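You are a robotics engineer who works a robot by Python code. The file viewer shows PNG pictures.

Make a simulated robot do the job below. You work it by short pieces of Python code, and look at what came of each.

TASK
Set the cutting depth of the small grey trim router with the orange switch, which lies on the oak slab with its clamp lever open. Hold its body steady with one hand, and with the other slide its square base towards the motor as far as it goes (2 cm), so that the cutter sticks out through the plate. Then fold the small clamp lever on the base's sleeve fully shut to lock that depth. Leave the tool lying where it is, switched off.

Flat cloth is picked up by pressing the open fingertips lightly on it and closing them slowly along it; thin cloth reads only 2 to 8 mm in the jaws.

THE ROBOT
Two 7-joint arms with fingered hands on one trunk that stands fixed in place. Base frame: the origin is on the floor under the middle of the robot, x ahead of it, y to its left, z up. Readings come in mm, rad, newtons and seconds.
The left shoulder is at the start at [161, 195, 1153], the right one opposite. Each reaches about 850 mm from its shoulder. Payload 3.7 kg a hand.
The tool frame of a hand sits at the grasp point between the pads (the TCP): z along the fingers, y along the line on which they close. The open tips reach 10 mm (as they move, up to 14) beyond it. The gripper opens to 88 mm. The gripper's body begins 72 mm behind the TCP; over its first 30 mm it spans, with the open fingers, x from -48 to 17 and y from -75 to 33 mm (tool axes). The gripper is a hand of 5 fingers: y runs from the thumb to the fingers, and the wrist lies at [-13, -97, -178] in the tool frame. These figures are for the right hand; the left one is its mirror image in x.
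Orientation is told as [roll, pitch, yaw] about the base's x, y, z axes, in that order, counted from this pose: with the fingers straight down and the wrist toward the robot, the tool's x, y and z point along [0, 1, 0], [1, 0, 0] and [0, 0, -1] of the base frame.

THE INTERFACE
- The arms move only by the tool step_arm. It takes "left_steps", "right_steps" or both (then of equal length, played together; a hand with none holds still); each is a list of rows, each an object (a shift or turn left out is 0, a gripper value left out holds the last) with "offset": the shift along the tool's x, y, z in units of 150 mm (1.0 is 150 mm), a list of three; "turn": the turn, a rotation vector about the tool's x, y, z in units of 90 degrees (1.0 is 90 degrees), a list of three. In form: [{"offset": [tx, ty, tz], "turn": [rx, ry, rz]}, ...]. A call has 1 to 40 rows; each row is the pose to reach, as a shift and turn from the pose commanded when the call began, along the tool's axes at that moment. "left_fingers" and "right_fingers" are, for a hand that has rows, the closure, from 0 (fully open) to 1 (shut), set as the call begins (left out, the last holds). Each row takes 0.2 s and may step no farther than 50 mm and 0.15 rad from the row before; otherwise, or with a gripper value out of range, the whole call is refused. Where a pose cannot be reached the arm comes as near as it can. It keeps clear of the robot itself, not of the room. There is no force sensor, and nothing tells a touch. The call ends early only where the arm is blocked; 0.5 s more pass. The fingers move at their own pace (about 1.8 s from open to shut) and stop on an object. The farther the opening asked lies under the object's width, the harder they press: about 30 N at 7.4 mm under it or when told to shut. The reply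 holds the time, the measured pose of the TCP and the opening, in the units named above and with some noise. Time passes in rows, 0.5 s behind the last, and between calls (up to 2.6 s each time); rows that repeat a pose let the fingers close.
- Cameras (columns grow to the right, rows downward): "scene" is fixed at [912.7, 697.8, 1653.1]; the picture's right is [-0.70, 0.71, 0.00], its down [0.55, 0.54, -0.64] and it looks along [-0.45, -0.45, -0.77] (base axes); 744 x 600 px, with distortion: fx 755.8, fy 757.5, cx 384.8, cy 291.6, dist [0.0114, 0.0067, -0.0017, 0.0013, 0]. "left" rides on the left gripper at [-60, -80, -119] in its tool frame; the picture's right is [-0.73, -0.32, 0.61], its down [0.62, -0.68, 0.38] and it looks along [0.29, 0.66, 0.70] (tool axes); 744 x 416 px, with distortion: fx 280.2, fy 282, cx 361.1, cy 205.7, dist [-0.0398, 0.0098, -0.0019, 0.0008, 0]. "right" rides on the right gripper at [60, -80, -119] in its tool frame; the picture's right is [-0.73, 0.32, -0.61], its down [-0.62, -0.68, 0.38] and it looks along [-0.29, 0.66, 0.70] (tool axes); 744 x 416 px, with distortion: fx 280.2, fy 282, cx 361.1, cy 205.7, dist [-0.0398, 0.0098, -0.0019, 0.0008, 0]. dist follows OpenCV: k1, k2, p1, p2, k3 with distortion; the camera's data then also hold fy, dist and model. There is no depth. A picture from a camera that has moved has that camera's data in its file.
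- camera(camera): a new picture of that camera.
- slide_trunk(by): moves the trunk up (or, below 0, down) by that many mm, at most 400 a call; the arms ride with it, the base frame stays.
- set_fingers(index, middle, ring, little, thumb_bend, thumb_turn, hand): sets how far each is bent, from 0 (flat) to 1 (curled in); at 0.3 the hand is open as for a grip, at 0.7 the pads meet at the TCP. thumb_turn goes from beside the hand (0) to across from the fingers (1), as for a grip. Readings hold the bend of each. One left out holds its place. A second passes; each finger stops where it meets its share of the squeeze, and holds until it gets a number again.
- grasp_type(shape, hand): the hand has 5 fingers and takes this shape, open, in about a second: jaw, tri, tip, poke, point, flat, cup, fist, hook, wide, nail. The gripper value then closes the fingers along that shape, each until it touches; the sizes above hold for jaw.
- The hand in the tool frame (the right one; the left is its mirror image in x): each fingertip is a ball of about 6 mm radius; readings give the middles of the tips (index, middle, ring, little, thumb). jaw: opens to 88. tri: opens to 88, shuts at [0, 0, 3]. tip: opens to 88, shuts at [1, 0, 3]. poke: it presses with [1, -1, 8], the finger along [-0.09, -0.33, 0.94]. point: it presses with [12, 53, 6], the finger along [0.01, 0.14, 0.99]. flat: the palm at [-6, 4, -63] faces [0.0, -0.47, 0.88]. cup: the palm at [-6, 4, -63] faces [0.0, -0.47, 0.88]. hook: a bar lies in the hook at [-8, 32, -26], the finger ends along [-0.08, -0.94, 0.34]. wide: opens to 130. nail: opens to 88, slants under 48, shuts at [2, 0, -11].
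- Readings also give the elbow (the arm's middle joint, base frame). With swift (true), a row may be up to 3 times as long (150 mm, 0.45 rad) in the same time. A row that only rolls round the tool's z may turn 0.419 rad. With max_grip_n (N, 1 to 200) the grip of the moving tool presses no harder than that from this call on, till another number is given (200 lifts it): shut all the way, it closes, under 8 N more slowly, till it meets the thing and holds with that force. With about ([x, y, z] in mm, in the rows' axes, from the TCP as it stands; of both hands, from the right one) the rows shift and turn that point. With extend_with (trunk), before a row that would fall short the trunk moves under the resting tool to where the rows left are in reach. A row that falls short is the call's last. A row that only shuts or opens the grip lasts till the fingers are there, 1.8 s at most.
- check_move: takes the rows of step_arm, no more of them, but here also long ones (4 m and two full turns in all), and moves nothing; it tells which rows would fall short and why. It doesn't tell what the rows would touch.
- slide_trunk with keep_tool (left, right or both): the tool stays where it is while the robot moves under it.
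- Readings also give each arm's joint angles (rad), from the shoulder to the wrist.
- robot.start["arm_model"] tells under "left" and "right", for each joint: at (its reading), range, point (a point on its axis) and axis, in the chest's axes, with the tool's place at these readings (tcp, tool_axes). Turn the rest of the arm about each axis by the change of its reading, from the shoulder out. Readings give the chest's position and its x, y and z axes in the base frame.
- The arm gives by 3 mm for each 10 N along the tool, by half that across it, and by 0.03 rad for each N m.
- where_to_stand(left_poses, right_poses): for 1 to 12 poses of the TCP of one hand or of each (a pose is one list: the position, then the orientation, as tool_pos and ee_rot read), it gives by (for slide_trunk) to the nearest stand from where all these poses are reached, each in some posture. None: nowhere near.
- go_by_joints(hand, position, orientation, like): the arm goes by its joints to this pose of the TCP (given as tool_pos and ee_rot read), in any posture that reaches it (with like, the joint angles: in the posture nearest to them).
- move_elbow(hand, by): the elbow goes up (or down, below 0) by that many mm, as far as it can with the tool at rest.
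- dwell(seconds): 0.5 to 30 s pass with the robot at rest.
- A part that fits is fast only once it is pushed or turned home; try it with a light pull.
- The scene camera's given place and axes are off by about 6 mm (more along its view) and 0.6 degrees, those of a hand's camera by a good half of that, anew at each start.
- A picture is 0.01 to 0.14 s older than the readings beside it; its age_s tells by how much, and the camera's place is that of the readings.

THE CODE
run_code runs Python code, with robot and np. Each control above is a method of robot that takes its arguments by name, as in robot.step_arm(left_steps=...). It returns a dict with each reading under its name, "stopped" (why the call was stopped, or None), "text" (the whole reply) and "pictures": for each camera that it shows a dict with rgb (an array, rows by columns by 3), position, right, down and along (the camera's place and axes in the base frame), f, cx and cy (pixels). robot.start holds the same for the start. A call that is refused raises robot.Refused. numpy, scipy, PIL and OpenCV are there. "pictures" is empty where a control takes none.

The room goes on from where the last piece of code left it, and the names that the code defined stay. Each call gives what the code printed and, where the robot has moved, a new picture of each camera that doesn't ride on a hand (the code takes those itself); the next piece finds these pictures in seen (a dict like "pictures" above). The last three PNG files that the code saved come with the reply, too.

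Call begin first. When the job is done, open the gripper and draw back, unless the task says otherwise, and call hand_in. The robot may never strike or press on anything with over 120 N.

Request:
begin()

```text
The code runs in /workdir/runs/start0.
time_s: 0.0
left_tool_pos: [383.2, 458.4, 1155.7]
left_ee_rot: [0.002, 0.0, -0.001]
left_width: 87.7
left_shape: jaw
left_bend: [0.3, 0.3, 0.3, 0.3, 0.3, 0.97]
left_fingertips: [[-4.9, 49.0, 2.6], [8.9, 49.9, 3.1], [23.0, 50.3, -0.4], [35.7, 48.4, -16.1], [-0.2, -50.5, 0.7]]
left_joint angles: [0.126, 1.208, 1.318, 2.168, 1.595, -2.011, 0.269]
left_elbow: [143.0, 517.2, 1065.1]
right_tool_pos: [581.0, 58.4, 1199.0]
right_ee_rot: [-0.001, 0.0, -0.001]
right_width: 87.7
right_shape: jaw
right_bend: [0.3, 0.3, 0.3, 0.3, 0.3, 0.97]
right_fingertips: [[5.6, 48.6, 2.1], [-8.8, 49.8, 3.5], [-23.1, 49.8, 0.0], [-35.2, 47.6, -15.3], [-0.3, -50.2, 0.8]]
right_joint angles: [2.262, 0.223, -1.22, 1.731, -1.866, 1.88, -1.738]
right_elbow: [474.8, -241.7, 1263.3]
trunk travel left (down, up): [-175.0, 240.0]
chest position: [142.6, -0.7, 1159.9]
chest axes: [[0.9275, 0.0002, -0.3737], [-0.0002, 1.0, 0.0], [0.3737, 0.0001, 0.9275]]
at 0 s; pictures: scene
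```

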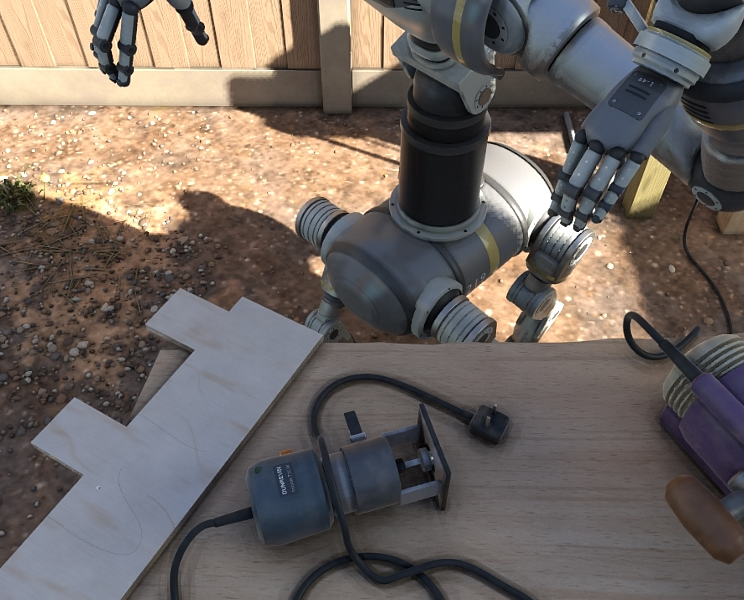

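```python
from PIL import Image
import cv2, json
print(robot.start.keys())
print({k:v for k,v in robot.start.items() if k not in('pictures','text')})
sc=robot.start['pictures']['scene']
print({k:v for k,v in sc.items() if k!='rgb'})
im=Image.fromarray(sc['rgb']).crop((200,340,540,600)).resize((1360,1040),Image.LANCZOS); im.save('a.png')
r=robot.camera(camera='left'); Image.fromarray(r['pictures']['left']['rgb']).save('l.png')
print(r['text'])
r=robot.camera(camera='right'); Image.fromarray(r['pictures']['right']['rgb']).save('r.png')
print({k:v for k,v in r['pictures']['right'].items() if k!='rgb'})
```

```text
dict_keys(['stopped', 'text', 'time_s', 'left_tool_pos', 'left_ee_rot', 'left_width', 'left_shape', 'left_bend', 'left_fingertips', 'left_joint angles', 'left_elbow', 'right_tool_pos', 'right_ee_rot', 'right_width', 'right_shape', 'right_bend', 'right_fingertips', 'right_joint angles', 'right_elbow', 'trunk travel left (down, up)', 'chest position', 'chest axes', 'pictures', 'arm_model'])
{'stopped': None, 'time_s': 0.0, 'left_tool_pos': [383.2, 458.4, 1155.7], 'left_ee_rot': [0.002, 0.0, -0.001], 'left_width': 87.7, 'left_shape': 'jaw', 'left_bend': [0.3, 0.3, 0.3, 0.3, 0.3, 0.97], 'left_fingertips': [[-4.9, 49.0, 2.6], [8.9, 49.9, 3.1], [23.0, 50.3, -0.4], [35.7, 48.4, -16.1], [-0.2, -50.5, 0.7]], 'left_joint angles': [0.126, 1.208, 1.318, 2.168, 1.595, -2.011, 0.269], 'left_elbow': [143.0, 517.2, 1065.1], 'right_tool_pos': [581.0, 58.4, 1199.0], 'right_ee_rot': [-0.001, 0.0, -0.001], 'right_width': 87.7, 'right_shape': 'jaw', 'right_bend': [0.3, 0.3, 0.3, 0.3, 0.3, 0.97], 'right_fingertips': [[5.6, 48.6, 2.1], [-8.8, 49.8, 3.5], [-23.1, 49.8, 0.0], [-35.2, 47.6, -15.3], [-0.3, -50.2, 0.8]], 'right_joint angles': [2.262, 0.223, -1.22, 1.731, -1.866, 1.88, -1.738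], 'right_elbow': [474.8, -241.7, 1263.3], 'trunk travel left (down, up)': [-175.0, 240.0], 'chest position': [142.6, -0.7, 1159.9], 'chest axes': [[0.9275, 0.0002, -0.3737], [-0.0002, 1.0, 0.0], [0.3737, 0.0001, 0.9275]], 'arm_model': {'left': {'at': [0.12601, 1.20742, 1.31842, 2.16752, 1.5961, -2.0101, 0.26896], 'range': [[-1.15192, 2.96706], [-0.40143, 2.56563], [-2.56563, 2.56563], [0.03491, 2.51327], [-2.86234, 2.86234], [-2.00713, 2.00713], [-3.00197, 3.00197]], 'point': [[20.0, 125.0, 0.0], [20.0, 195.0, 0.0], [24.5, 288.3, -35.2], [38.9, 516.4, -89.5], [50.7, 521.7, 12.5], [68.6, 471.5, 214.5], [115.7, 471.5, 186.1]], 'axis': [[0.0, -1.0, 0.0], [0.9921, 0.0, 0.1257], [-0.0447, -0.9347, 0.3526], [0.99, -0.0888, -0.1099], [-0.0857, 0.2405, -0.9668], [-0.1372, -0.964, -0.2277], [-0.8567, 0.0001, 0.5158]], 'slides': [False, False, False, False, False, False, False], 'tcp': [224.9, 458.9, 85.7], 'tool_axes': [[0.0002, 1.0, 0.0], [0.9275, -0.0001, 0.3737], [0.3737, -0.0001, -0.9275]]}, 'right': {'at': [2.26264, 0.22288, -1.22068, 1.73154, -1.86611, 1.87885, -1.73748], 'range': [[-1.15192, 2.96706], [-0.40143, 2.56563], [-2.56563, 2.56563], [0.03491, 2.51327], [-2.86234, 2.86234], [-2.00713, 2.00713], [-3.00197, 3.00197]], 'point': [[20.0, -125.0, 0.0], [20.0, -195.0, 0.0], [95.0, -217.1, 62.1], [268.2, -241.1, 219.0], [272.6, -150.8, 268.0], [235.3, 45.5, 328.9], [282.4, 45.5, 300.6]], 'axis': [[0.0, -1.0, 0.0], [0.638, 0.0, -0.7701], [0.751, -0.221, 0.6222], [-0.6576, -0.3345, 0.675], [-0.1784, 0.9397, 0.2918], [-0.5088, 0.1657, -0.8448], [0.8566, 0.0002, -0.5159]], 'slides': [False, False, False, False, False, False, False], 'tcp': [391.6, 58.1, 200.2], 'tool_axes': [[-0.0003, 1.0, -0.0001], [0.9276, 0.0003, 0.3737], [0.3737, 0.0, -0.9276]]}}}
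{'position': array([ 912.7,  697.8, 1653.1]), 'right': array([-0.7039,  0.7103,  0.    ]), 'down': array([ 0.5468,  0.5418, -0.6383]), 'along': array([-0.4534, -0.4493, -0.7698]), 'f': 755.8, 'cx': 384.8, 'cy': 291.6, 'fy': 757.5, 'dist': array([ 0.0114,  0.0067, -0.0017,  0.0013,  0.    ]), 'model': 'radial', 'age_s': 0.128}
taken
{'position': array([ 498.4,  116.9, 1316.6]), 'right': array([ 0.3238, -0.7249,  0.6081]), 'down': array([-0.681 , -0.6247, -0.382 ]), 'along': array([ 0.6568, -0.2905, -0.6959]), 'f': 280.2, 'cx': 361.1, 'cy': 205.7, 'fy': 282.0, 'dist': array([-0.0398,  0.0098, -0.0019,  0.0008,  0.    ]), 'model': 'radial', 'age_s': 0.034}
at 0 s; pictures: a.png, l.png, r.png
```

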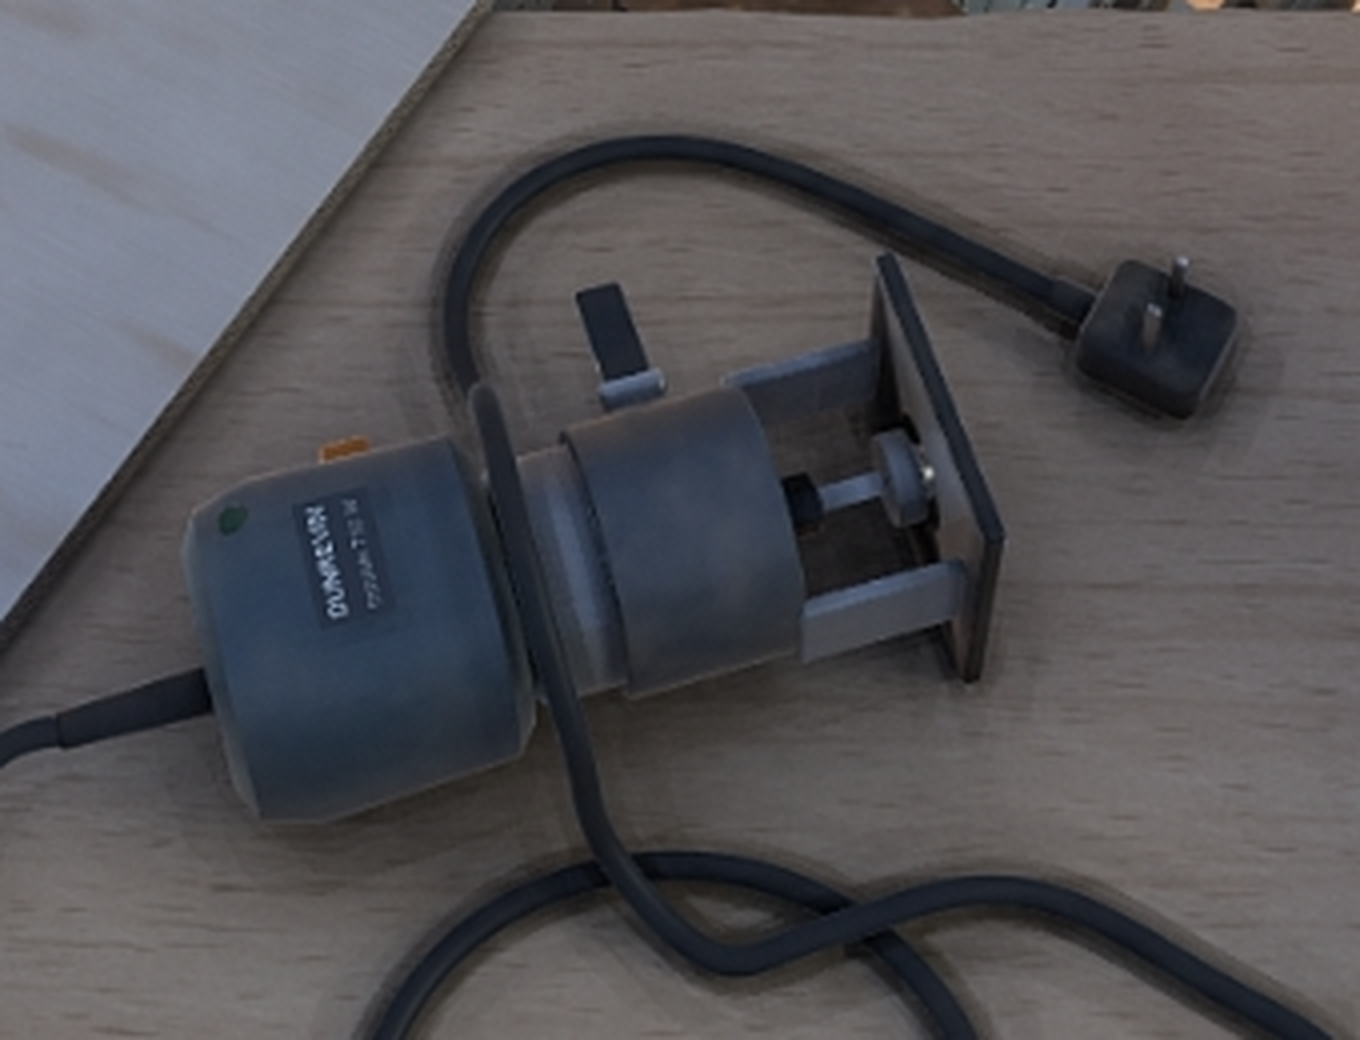

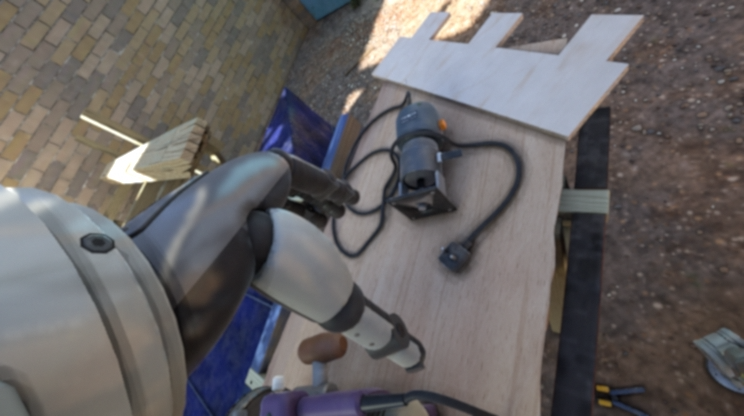

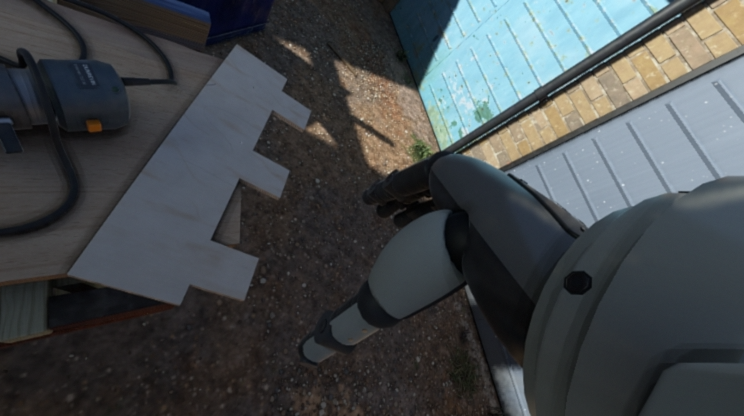

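```python
from scipy.spatial.transform import Rotation as Rot
np.set_printoptions(precision=1,suppress=True)
def K(p): return np.array([[p['f'],0,p['cx']],[0,p.get('fy',p['f']),p['cy']],[0,0,1.]])
def Rc(p):
    M=np.array([p['right'],p['down'],p['along']],float)
    u,s,vt=np.linalg.svd(M); return u@vt
def ray(p,uv):
    x=cv2.undistortPoints(np.array([[uv]],float),K(p),np.array(p['dist'],float))[0,0]
    d=Rc(p).T@np.array([x[0],x[1],1.]); return np.array(p['position'],float),d/np.linalg.norm(d)
def proj(p,X):
    X=np.atleast_2d(np.array(X,float)); Xc=(X-np.array(p['position']))@Rc(p).T
    uv,_=cv2.projectPoints(Xc,np.zeros(3),np.zeros(3),K(p),np.array(p['dist'],float)); return uv[:,0]
def tri(*obs):
    A=np.zeros((3,3));b=np.zeros(3);rs=[ray(p,uv) for p,uv in obs]
    for o,d in rs:
        M=np.eye(3)-np.outer(d,d);A+=M;b+=M@o
    X=np.linalg.solve(A,b)
    return X,[round(float(np.linalg.norm(np.cross(X-o,d))),1) for o,d in rs]
def onz(p,uv,z):
    o,d=ray(p,uv); return o+d*(z-o[2])/d[2]
def cam(n): return robot.camera(camera=n)['pictures'][n]
def crop(p,box,s,name,pts=None):
    im=Image.fromarray(p['rgb']).crop(box); im=im.resize((int(im.width*s),int(im.height*s)),Image.BICUBIC)
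    a=np.array(im).copy()
    if pts is not None:
        for u,v in proj(p,pts):
            cv2.circle(a,(int((u+.5-box[0])*s),int((v+.5-box[1])*s)),3,(255,0,0),-1)
    Image.fromarray(a).save(name)
L0=cam('left');R0=cam('right');S0=sc
print('switch',tri((S0,(286,452)),(L0,(443,124)),(R0,(94,126))))
crop(L0,(340,70,540,290),5,'l.png'); crop(R0,(0,20,200,240),5,'r.png')
```

```text
switch (array([699.5, 339.4, 878.6]), [7.6, 5.2, 3.3])
at 0 s; pictures: l.png, r.png
```

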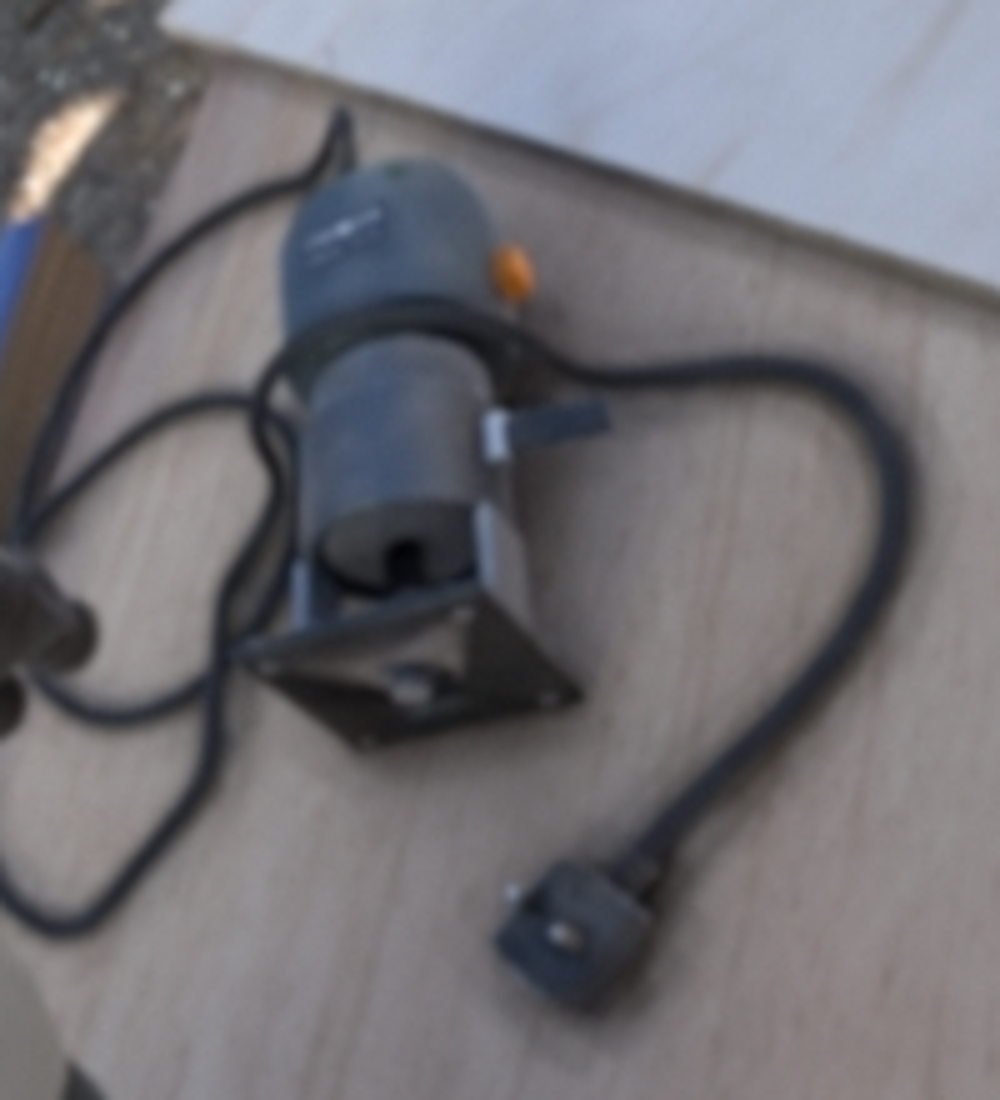

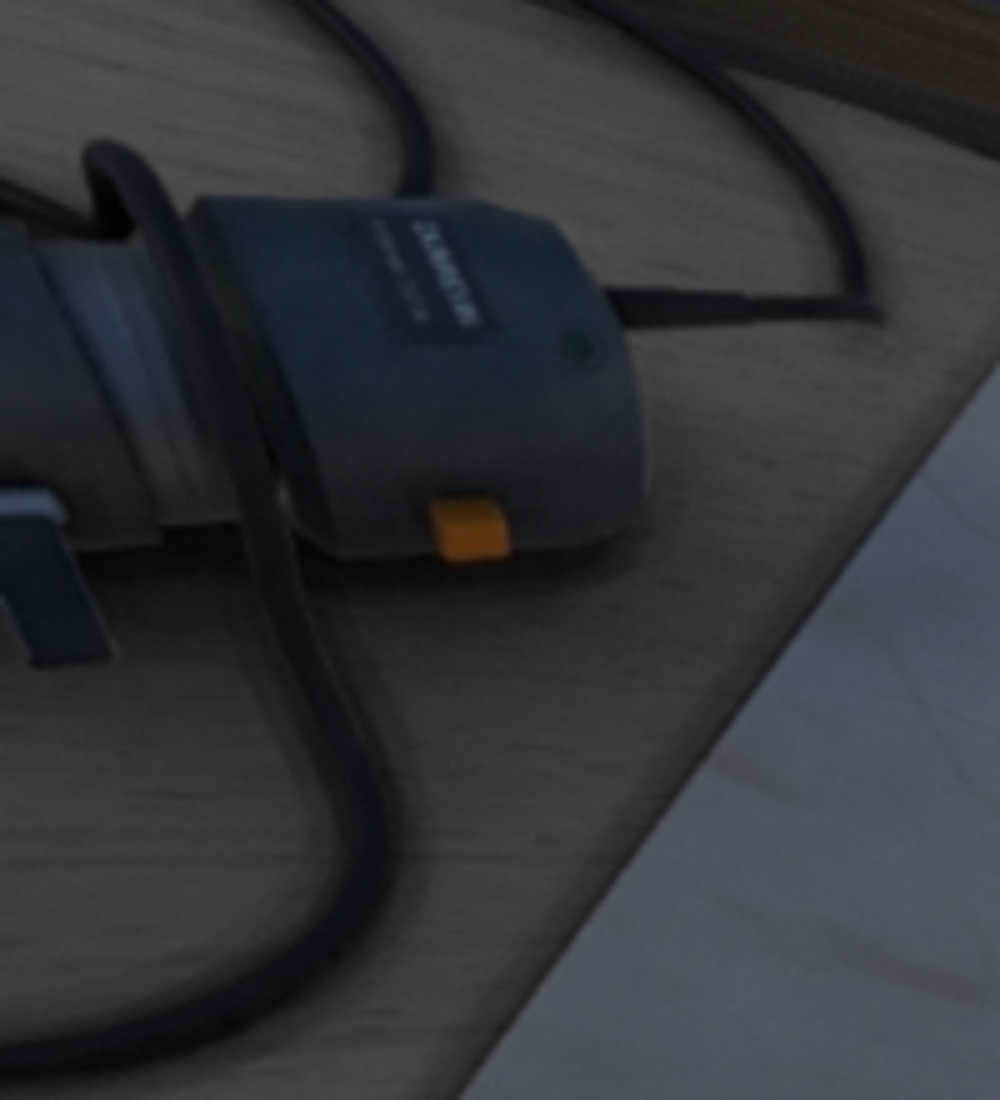

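```python
def s4(u,v): return (200+u/4-.375,340+v/4-.375)
def l5(u,v): return (340+u/5-.4,70+v/5-.4)
def r5(u,v): return (0+u/5-.4,20+v/5-.4)
print('green',tri((S0,s4(233,520)),(L0,l5(395,172)),(R0,r5(577,347))))
print('green LR',tri((L0,l5(395,172)),(R0,r5(577,347))))
print('lever tip motor side',tri((S0,s4(577,291)),(L0,l5(603,400)),(R0,r5(113,657))))
print('lever tip base side',tri((S0,s4(617,284)),(L0,l5(610,428)),(R0,r5(32,665))))
print('hinge',tri((S0,s4(632,386)),(L0,l5(497,437))))
print('plate top near',tri((S0,s4(890,254)),(L0,l5(485,590))))
print('plate top far',tri((S0,s4(1003,540)),(L0,l5(232,657))))
print('plate bottom far',tri((S0,s4(978,682)),(L0,l5(365,750))))
print('plug pin',tri((S0,s4(1181,262)),(L0,l5(565,935))))
print('plug pin',tri((S0,s4(1153,310)),(L0,l5(512,892))))
print('ply corner',tri((S0,(324,336)),(L0,(568,137)),(R0,(68,274))))
print('strain',tri((S0,s4(60,730)),(R0,r5(750,308))))
```

```text
green (array([744. , 349.9, 915.2]), [6.5, 3.8, 3.9])
green LR (array([742.2, 352.8, 914.1]), [1.8, 1.8])
lever tip motor side (array([620.9, 350.1, 884.2]), [6.6, 5.4, 2.7])
lever tip base side (array([610.4, 355.7, 883.6]), [6.2, 4.4, 2.9])
hinge (array([634.8, 384.6, 890. ]), [4.6, 4.6])
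plate top near (array([565.5, 417.7, 919.5]), [4.0, 4.0])
plate top far (array([608.5, 497.5, 920.9]), [3.4, 3.4])
plate bottom far (array([608.4, 496.1, 829.1]), [3.5, 3.5])
plug pin (array([483.2, 463.1, 872.1]), [4.5, 4.5])
plug pin (array([503.1, 468.7, 874.9]), [4.7, 4.7])
ply corner (array([543.6, 226.4, 840.9]), [6.2, 4.2, 2.6])
strain (array([807.7, 350.6, 891.6]), [5.1, 5.1])
at 0 s; pictures: none, as the robot has not moved
```

```python
R00=np.array([[0,1,0],[1,0,0],[0,0,-1.]]).T
def R_from(e): return Rot.from_euler('xyz',e).as_matrix()@R00
def e_from(R): return Rot.from_matrix(R@R00.T).as_euler('xyz')
st={'last':robot.start}
cmd={h:[np.array(robot.start[h+'_tool_pos'],float),R_from(robot.start[h+'_ee_rot'])] for h in('left','right')}
def meas(h,r=None):
    r=r or st['last']; return np.array(r[h+'_tool_pos'],float),R_from(r[h+'_ee_rot'])
def sync(h): cmd[h]=list(meas(h))
def show(r,hs=('left','right')):
    st['last']=r
    print('t',r.get('time_s'),'stopped',r['stopped'])
    for h in hs:
        if h+'_tool_pos' in r:
            print(' ',h,r[h+'_tool_pos'],r[h+'_ee_rot'],'w',r[h+'_width'],'err',meas(h,r)[0]-cmd[h][0],'elbow',r.get(h+'_elbow'))
def mkrows(h,way,step=30,ang=0.12,n=None):
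    p0,R0=cmd[h]; rows=[]; pa,Ra=p0,R0
    for p,R in way:
        p=np.array(p,float); R=Ra if R is None else R
        rv=Rot.from_matrix(Ra.T@R).as_rotvec()
        k=n or max(1,int(np.ceil(max(np.linalg.norm(p-pa)/step,np.linalg.norm(rv)/ang))))
        for i in range(1,k+1):
            pi=pa+(p-pa)*i/k; Ri=Ra@Rot.from_rotvec(rv*i/k).as_matrix()
            rows.append({'offset':(R0.T@(pi-p0)/150).tolist(),'turn':(Rot.from_matrix(R0.T@Ri).as_rotvec()/(np.pi/2)).tolist()})
        pa,Ra=p,R
    return rows,pa,Ra
def move(h,p,R=None,step=30,ang=0.12,fingers=None,hold=0,**kw):
    rows,pa,Ra=mkrows(h,[(p,R)],step,ang); rows+=[rows[-1]]*hold
    a={h+'_steps':rows}
    if fingers is not None:a[h+'_fingers']=fingers
    r=robot.step_arm(**a,**kw); cmd[h]=[pa,Ra]; show(r,(h,))
    if r['stopped']: print(r['text']); sync(h)
    return r
def check(h,p,R=None):
    rows,pa,Ra=mkrows(h,[(p,R)],45,0.14)
    r=robot.check_move(**{h+'_steps':rows}); print(r['text']); return r
print('purple',onz(S0,(720,400),900),onz(S0,(700,520),920),onz(S0,(635,320),900))
print('purple handle',tri((S0,(702,518)),(L0,(322,348))))
for pose in ([735,380,890,0,0,-0.49],[735,380,890,0,0,0.6],[735,380,890,0.6,-0.4,0.6],[735,380,890,0,-0.8,1.08],[600,430,890,0,0,1.08]):
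    r=robot.where_to_stand(right_poses=[pose]); print(pose,r['text'])
```

```text
purple [312.6 647.  900. ] [469.8 704.4 920. ] [281.5 513.4 900. ]
purple handle (array([461.5, 707.9, 917.8]), [4.4, 4.4])
[735, 380, 890, 0, 0, -0.49] by: None
[735, 380, 890, 0, 0, 0.6] by: None
[735, 380, 890, 0.6, -0.4, 0.6] by: -100.0
[735, 380, 890, 0, -0.8, 1.08] by: -100.0
[600, 430, 890, 0, 0, 1.08] by: None
at 0 s; pictures: scene
```

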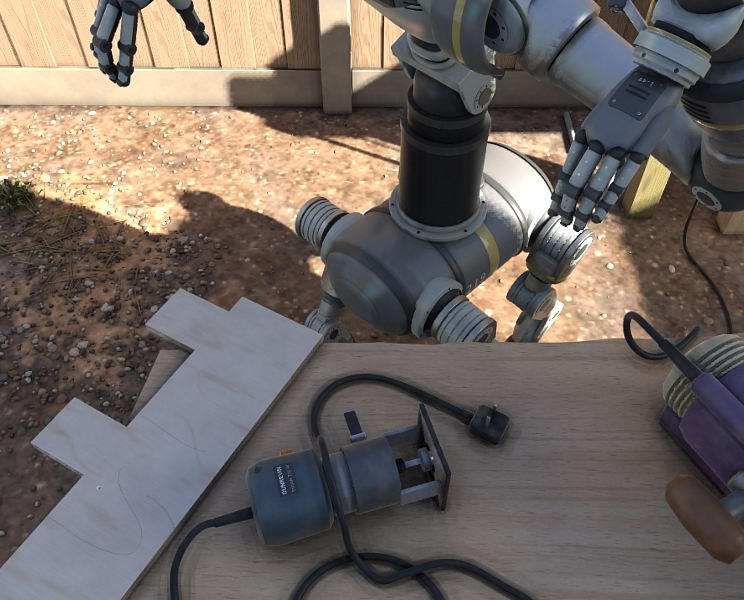

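```python
check('left',[560,430,1020],R_from([0,0,0]))
move('left',[560,430,1020],R_from([0,0,0]))
L1=cam('left'); crop(L1,(0,0,744,416),2,'l.png')
```

```text
every row is in reach
left fingertips at the last pose, as now bent (base frame): [[609.0, 425.0, 1018.0], [610.0, 439.0, 1017.0], [610.0, 453.0, 1020.0], [608.0, 466.0, 1036.0], [510.0, 430.0, 1019.0]]
t 2.1 stopped None
  left [558.9, 431.9, 1020.0] [0.002, 0.002, -0.001] w 87.7 err [-1.1  1.9  0. ] elbow [175.1, 528.1, 1133.4]
at 2 s; pictures: scene, l.png
```

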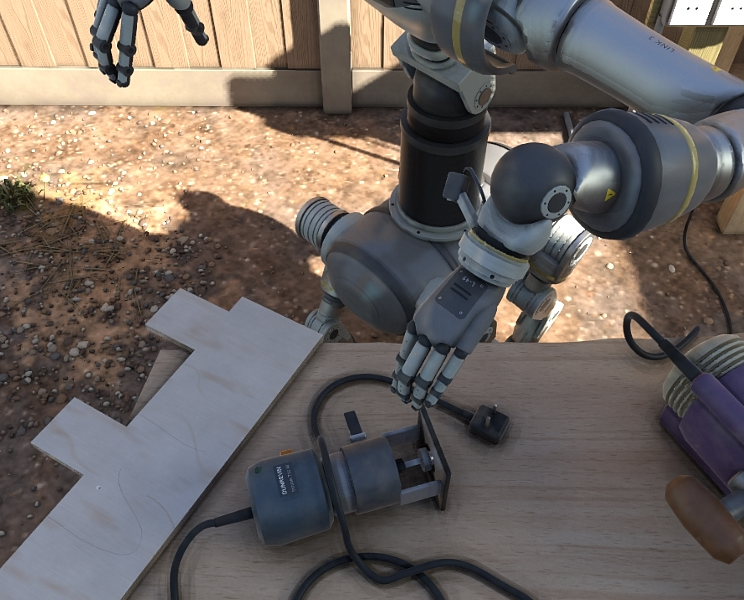

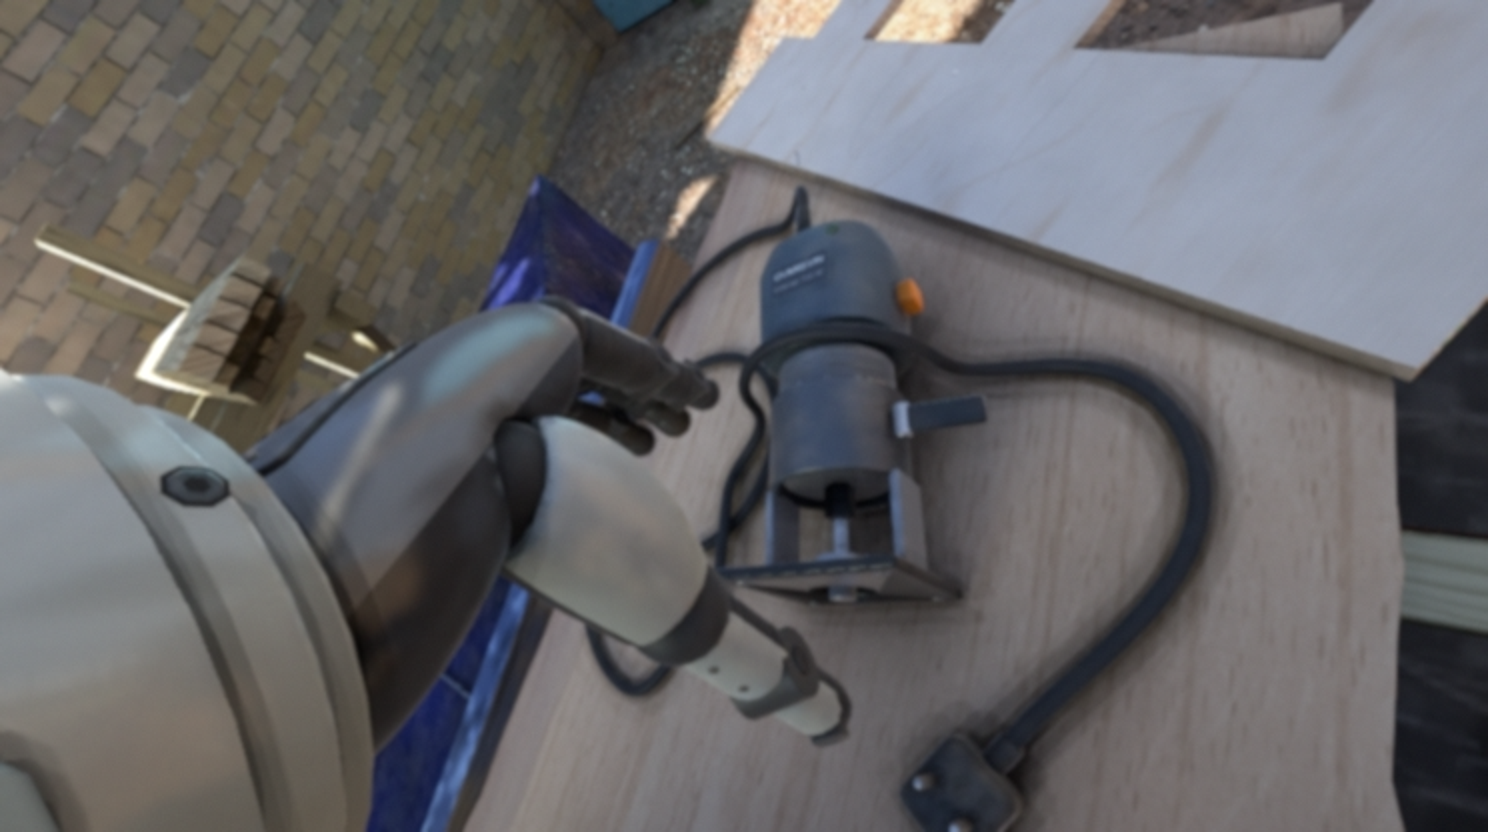

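```python
move('left',[690,470,990],R_from([0,0,0]))
L2=cam('left'); crop(L2,(344,60,744,416),3,'l.png')
move('left',[670,370,975],R_from([0,0,0.4]))
L3=cam('left'); crop(L3,(244,30,744,416),3,'l2.png')
```

```text
t 3.7 stopped None
  left [690.1, 470.9, 991.8] [0.002, 0.0, -0.001] w 87.7 err [0.1 0.9 1.8] elbow [292.7, 494.1, 1223.0]
t 5.0 stopped None
  left [668.0, 370.4, 975.4] [-0.004, -0.002, 0.401] w 87.7 err [-2.   0.4  0.4] elbow [313.2, 471.2, 1258.2]
at 5 s; pictures: scene, l.png, l2.png
```

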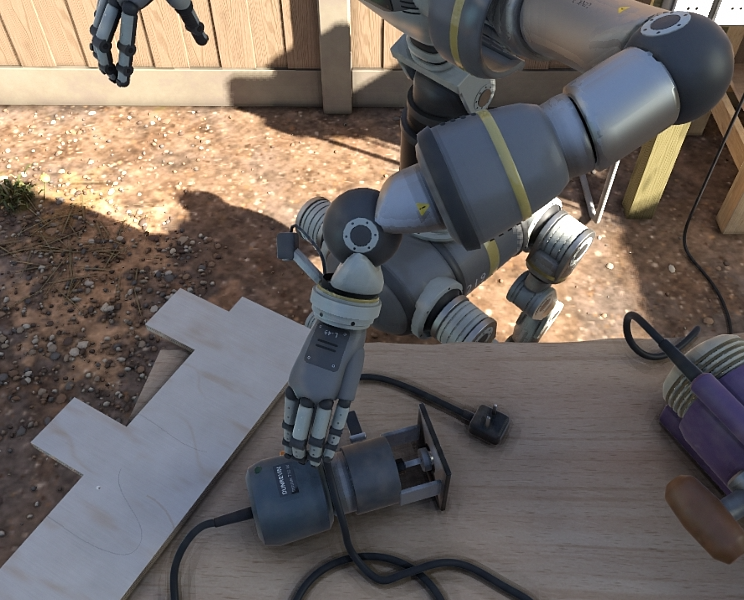

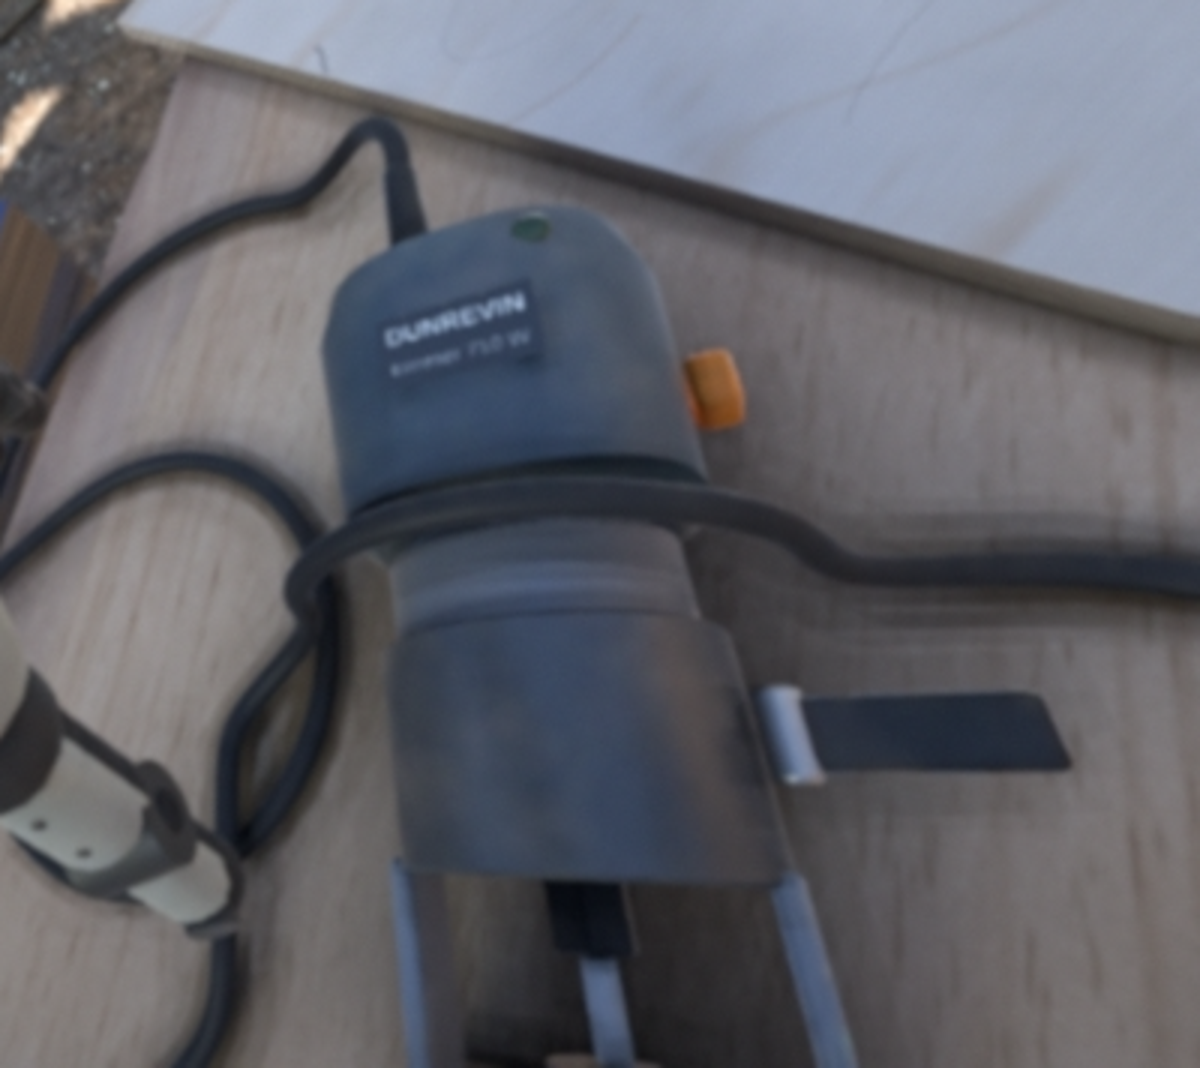

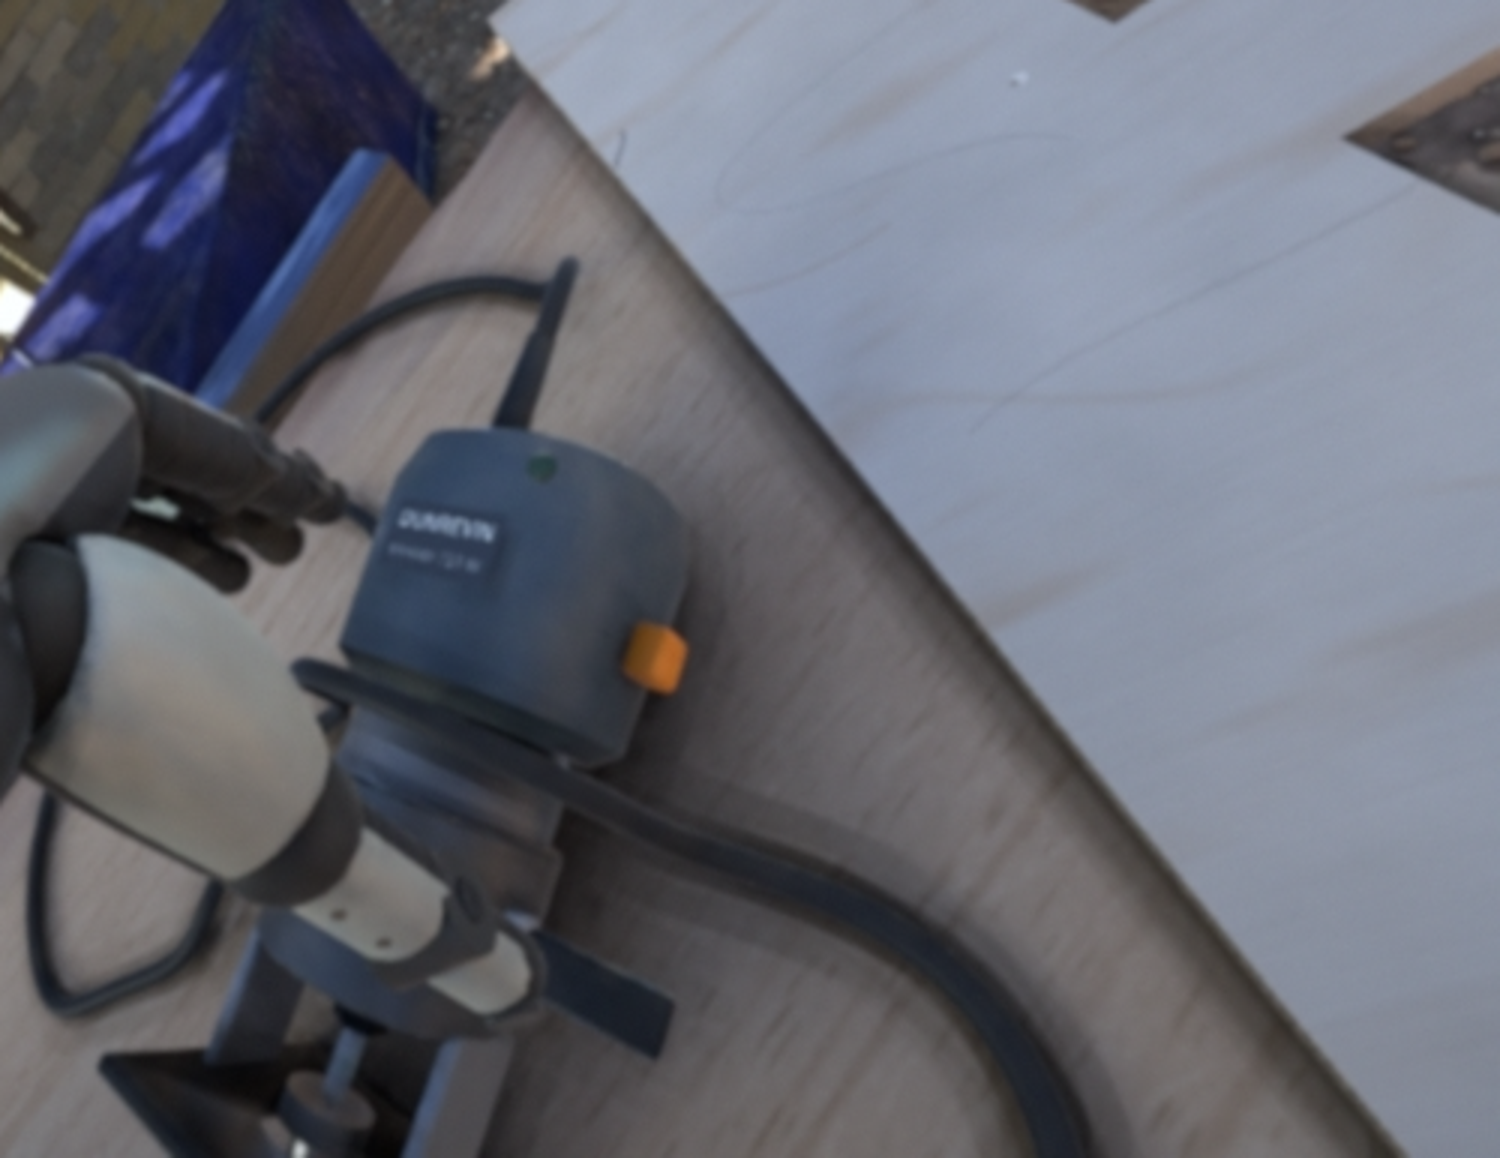

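```python
def cp(box0,s): return lambda u,v:(box0[0]+(u+.5)/s-.5,box0[1]+(v+.5)/s-.5)
c1=cp((0,0),2);c2=cp((344,60),3);c3=cp((244,30),3)
print('green',tri((L1,c1(831,229)),(L2,c2(531,228)),(L3,c3(542,466))))
print('lever tip base side',tri((L1,c1(987,420)),(L2,c2(1071,768)),(L3,c3(657,1058))))
print('lever tip motor side',tri((L1,c1(981,396)),(L2,c2(1035,693)),(L3,c3(675,1003))))
print('hinge',tri((L1,c1(903,420)),(L2,c2(790,733)),(L0,l5(497,437))))
print('switch',tri((L1,c1(912,297)),(L2,c2(722,388)),(L3,c3(662,660))))
print('plate top far',tri((L1,c1(718,571)),(L3,c3(102,1060)),(L0,l5(232,657))))
print('plate top near',tri((L1,c1(893,560)),(L0,l5(485,590))))
print('plate bot near',tri((L1,c1(963,594)),(L0,l5(585,695))))
print('plycorner',tri((L1,c1(707,135)),(L2,c2(122,22)),(L3,c3(490,20))))
print('ply corner',tri((L1,c1(1418,370)),(L0,(568,137))))
move('left',[580,400,975],R_from([0,0,-0.3]))
move('left',[545,420,945],R_from([0,-0.25,-0.45]))
L4=cam('left'); crop(L4,(244,30,744,416),3,'l.png')
```

```text
green (array([738.7, 352. , 919.1]), [0.7, 0.6, 1.2])
lever tip base side (array([605.8, 357.8, 885.8]), [0.4, 0.8, 1.0])
lever tip motor side (array([616.8, 352.2, 886.2]), [0.7, 1.0, 1.6])
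hinge (array([629.2, 387.7, 893.1]), [0.9, 0.4, 1.2])
switch (array([695.4, 342.7, 879.4]), [0.6, 0.9, 1.5])
plate top far (array([604.4, 497.8, 923.5]), [2.1, 1.6, 2.0])
plate top near (array([565.4, 421.7, 917.1]), [0.2, 0.2])
plate bot near (array([562.7, 420.5, 836.5]), [1.3, 1.3])
plycorner (array([1062.2,  371.1,  850.8]), [2.7, 1.6, 1.6])
ply corner (array([538. , 232.6, 848.9]), [1.3, 1.3])
t 6.7 stopped None
  left [579.0, 399.6, 974.6] [-0.004, -0.002, -0.296] w 87.7 err [-1.  -0.4 -0.4] elbow [194.1, 528.6, 1156.6]
t 7.8 stopped None
  left [546.6, 421.1, 944.5] [0.002, -0.256, -0.447] w 87.7 err [ 1.6  1.1 -0.5] elbow [120.7, 508.4, 1047.2]
at 8 s; pictures: scene, l.png
```

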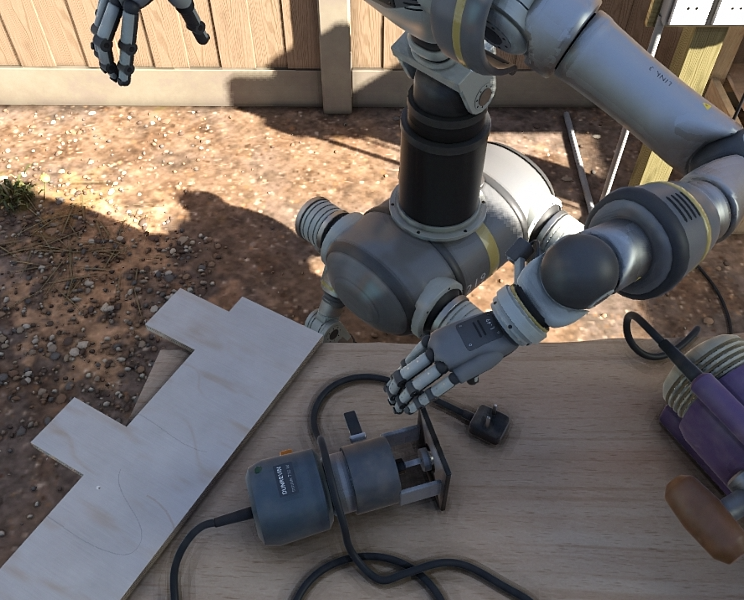

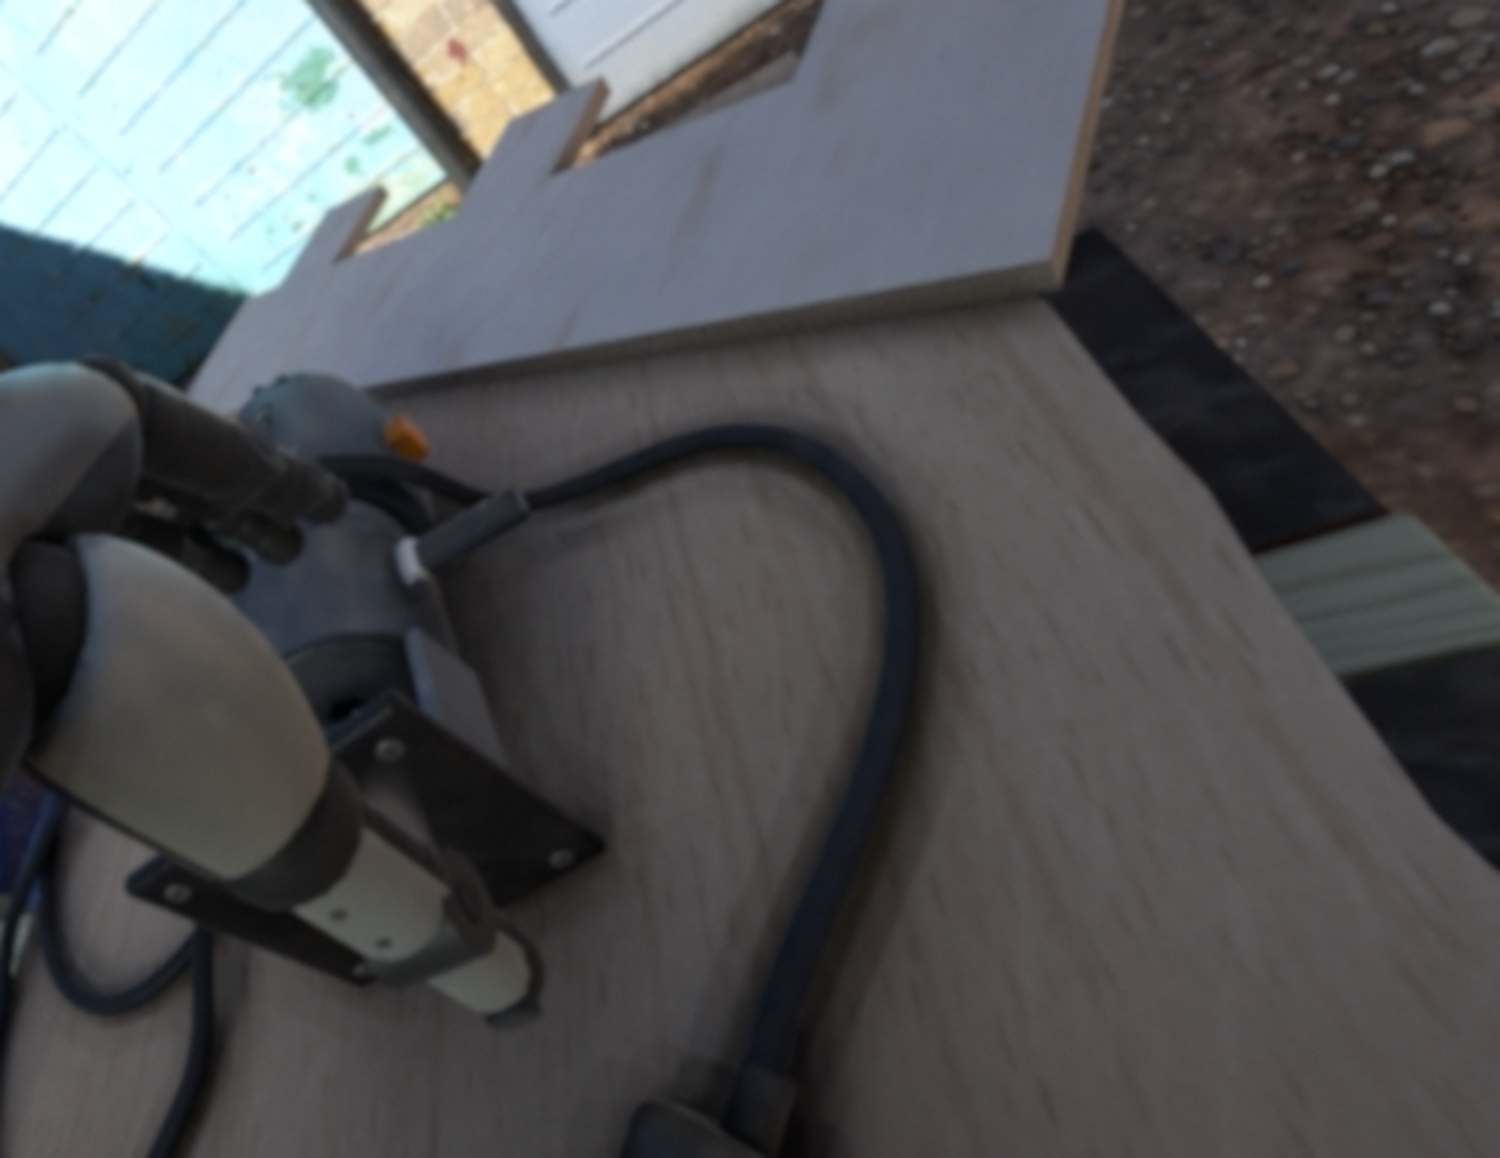

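```python
move('left',[520,440,1010],R_from([0,-0.1,-0.3]))
move('left',[470,500,1120],R_from([0,0,0]))
r=robot.slide_trunk(by=-100,keep_tool='both'); show(r); print(r['text'])
```

```text
t 8.8 stopped None
  left [520.4, 441.9, 1010.7] [-0.005, -0.102, -0.296] w 87.7 err [0.4 1.9 0.7] elbow [125.2, 519.3, 1070.7]
t 10.2 stopped None
  left [468.0, 500.1, 1120.4] [-0.005, -0.005, 0.0] w 87.7 err [-2.   0.1  0.4] elbow [141.0, 522.8, 1095.5]
t 12.4 stopped None
  left [466.5, 500.1, 1120.6] [0.001, -0.001, -0.001] w 87.7 err [-3.5  0.1  0.6] elbow [225.8, 527.6, 1028.5]
  right [578.8, 58.0, 1199.9] [-0.001, -0.002, -0.001] w 87.7 err [-2.2 -0.4  0.9] elbow [512.3, -229.2, 1236.4]
time_s: 12.4
left_tool_pos: [466.5, 500.1, 1120.6]
left_ee_rot: [0.001, -0.001, -0.001]
left_width: 87.7
left_shape: jaw
left_bend: [0.3, 0.3, 0.3, 0.3, 0.3, 0.97]
left_fingertips: [[-4.9, 49.0, 2.6], [8.9, 49.9, 3.1], [23.0, 50.3, -0.4], [35.7, 48.4, -16.1], [-0.2, -50.5, 0.7]]
left_joint angles: [0.155, 1.403, 1.641, 1.885, 1.649, -1.998, 0.162]
left_elbow: [225.8, 527.6, 1028.5]
right_tool_pos: [578.8, 58.0, 1199.9]
right_ee_rot: [-0.001, -0.002, -0.001]
right_width: 87.7
right_shape: jaw
right_bend: [0.3, 0.3, 0.3, 0.3, 0.3, 0.97]
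right_fingertips: [[5.6, 48.6, 2.1], [-8.8, 49.8, 3.5], [-23.1, 49.8, 0.0], [-35.2, 47.6, -15.3], [-0.3, -50.2, 0.8]]
right_joint angles: [2.857, 0.18, -1.122, 1.669, -1.606, 2.011, -1.679]
right_elbow: [512.3, -229.2, 1236.4]
trunk travel left (down, up): [-75.0, 340.0]
chest position: [226.2, 0.6, 1059.4]
chest axes: [[0.7572, 0.0, -0.6532], [0.0, 1.0, 0.0], [0.6532, 0.0, 0.7572]]
at 12 s; pictures: scene
```

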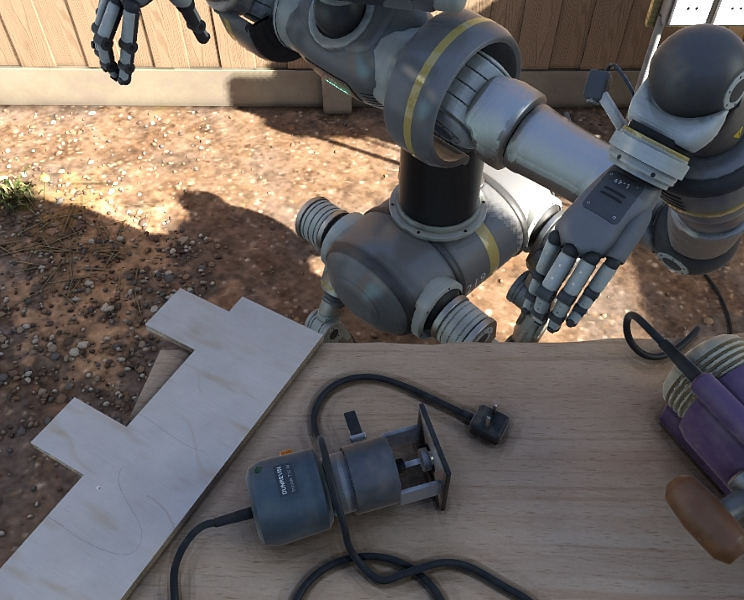

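```python
from scipy.optimize import least_squares
AM=robot.start['arm_model']
def chest(r=None):
    r=r or st['last']; return np.array(r['chest position']),np.array(r['chest axes']).T
def fk(h,q,ch=None,pts=False):
    m=AM[h]; pc,Rc_=ch or chest()
    R=np.eye(3);t=np.zeros(3);P=[]
    for i in range(7):
        p=np.array(m['point'][i]);a=np.array(m['axis'][i]);a=a/np.linalg.norm(a)
        P.append(pc+Rc_@(R@p+t))
        Ri=Rot.from_rotvec(a*(q[i]-m['at'][i])).as_matrix()
        t=R@(p-Ri@p)+t;R=R@Ri
    pos=pc+Rc_@(R@np.array(m['tcp'])+t); Rt=Rc_@R@np.array(m['tool_axes']).T
    return (pos,Rt,np.array(P)) if pts else (pos,Rt)
def ik(h,p,R,q0,ch=None,w=0.5):
    rg=np.array(AM[h]['range'])
    def f(q):
        pp,RR=fk(h,q,ch); return np.r_[pp-p,200*Rot.from_matrix(RR@R.T).as_rotvec(),w*(q-q0)]
    s=least_squares(f,np.clip(q0,rg[:,0]+.03,rg[:,1]-.03),bounds=(rg[:,0]+.02,rg[:,1]-.02)); e=f(s.x)
    return s.x,np.linalg.norm(e[:3]),np.linalg.norm(e[3:6])/200
for h in('left','right'):
    p,R,P=fk(h,st['last'][h+'_joint angles'],pts=True); print(p,meas(h)[0],e_from(R).round(3).tolist());print(P)
check('right',[680,290,1020],R_from([0,-0.25,1.0]))
```

```text
[ 467.9  501.1 1120.1] [ 466.5  500.1 1120.6] [0.0, -0.004, 0.001]
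[[ 241.3  125.6 1046.3]
 [ 241.3  195.6 1046.3]
 [ 232.6  294.  1032.2]
 [ 225.8  528.7 1025.3]
 [ 273.3  544.  1115.2]
 [ 370.4  513.5 1297.6]
 [ 403.6  513.5 1253.8]]
[ 579.4   58.8 1199.6] [ 578.8   58.  1199.9] [-0.001, -0.003, 0.001]
[[ 241.3 -124.4 1046.3]
 [ 241.3 -194.4 1046.3]
 [ 323.8 -212.3 1099.7]
 [ 513.2 -227.4 1237.8]
 [ 519.8 -141.6 1294.2]
 [ 482.    46.3 1377.1]
 [ 515.2   46.3 1333.4]]
every row is in reach
right fingertips at the last pose, as now bent (base frame): [[701.0, 333.0, 1031.0], [713.0, 327.0, 1030.0], [724.0, 318.0, 1033.0], [732.0, 306.0, 1048.0], [653.0, 249.0, 1008.0]]
at 12 s; pictures: scene
```

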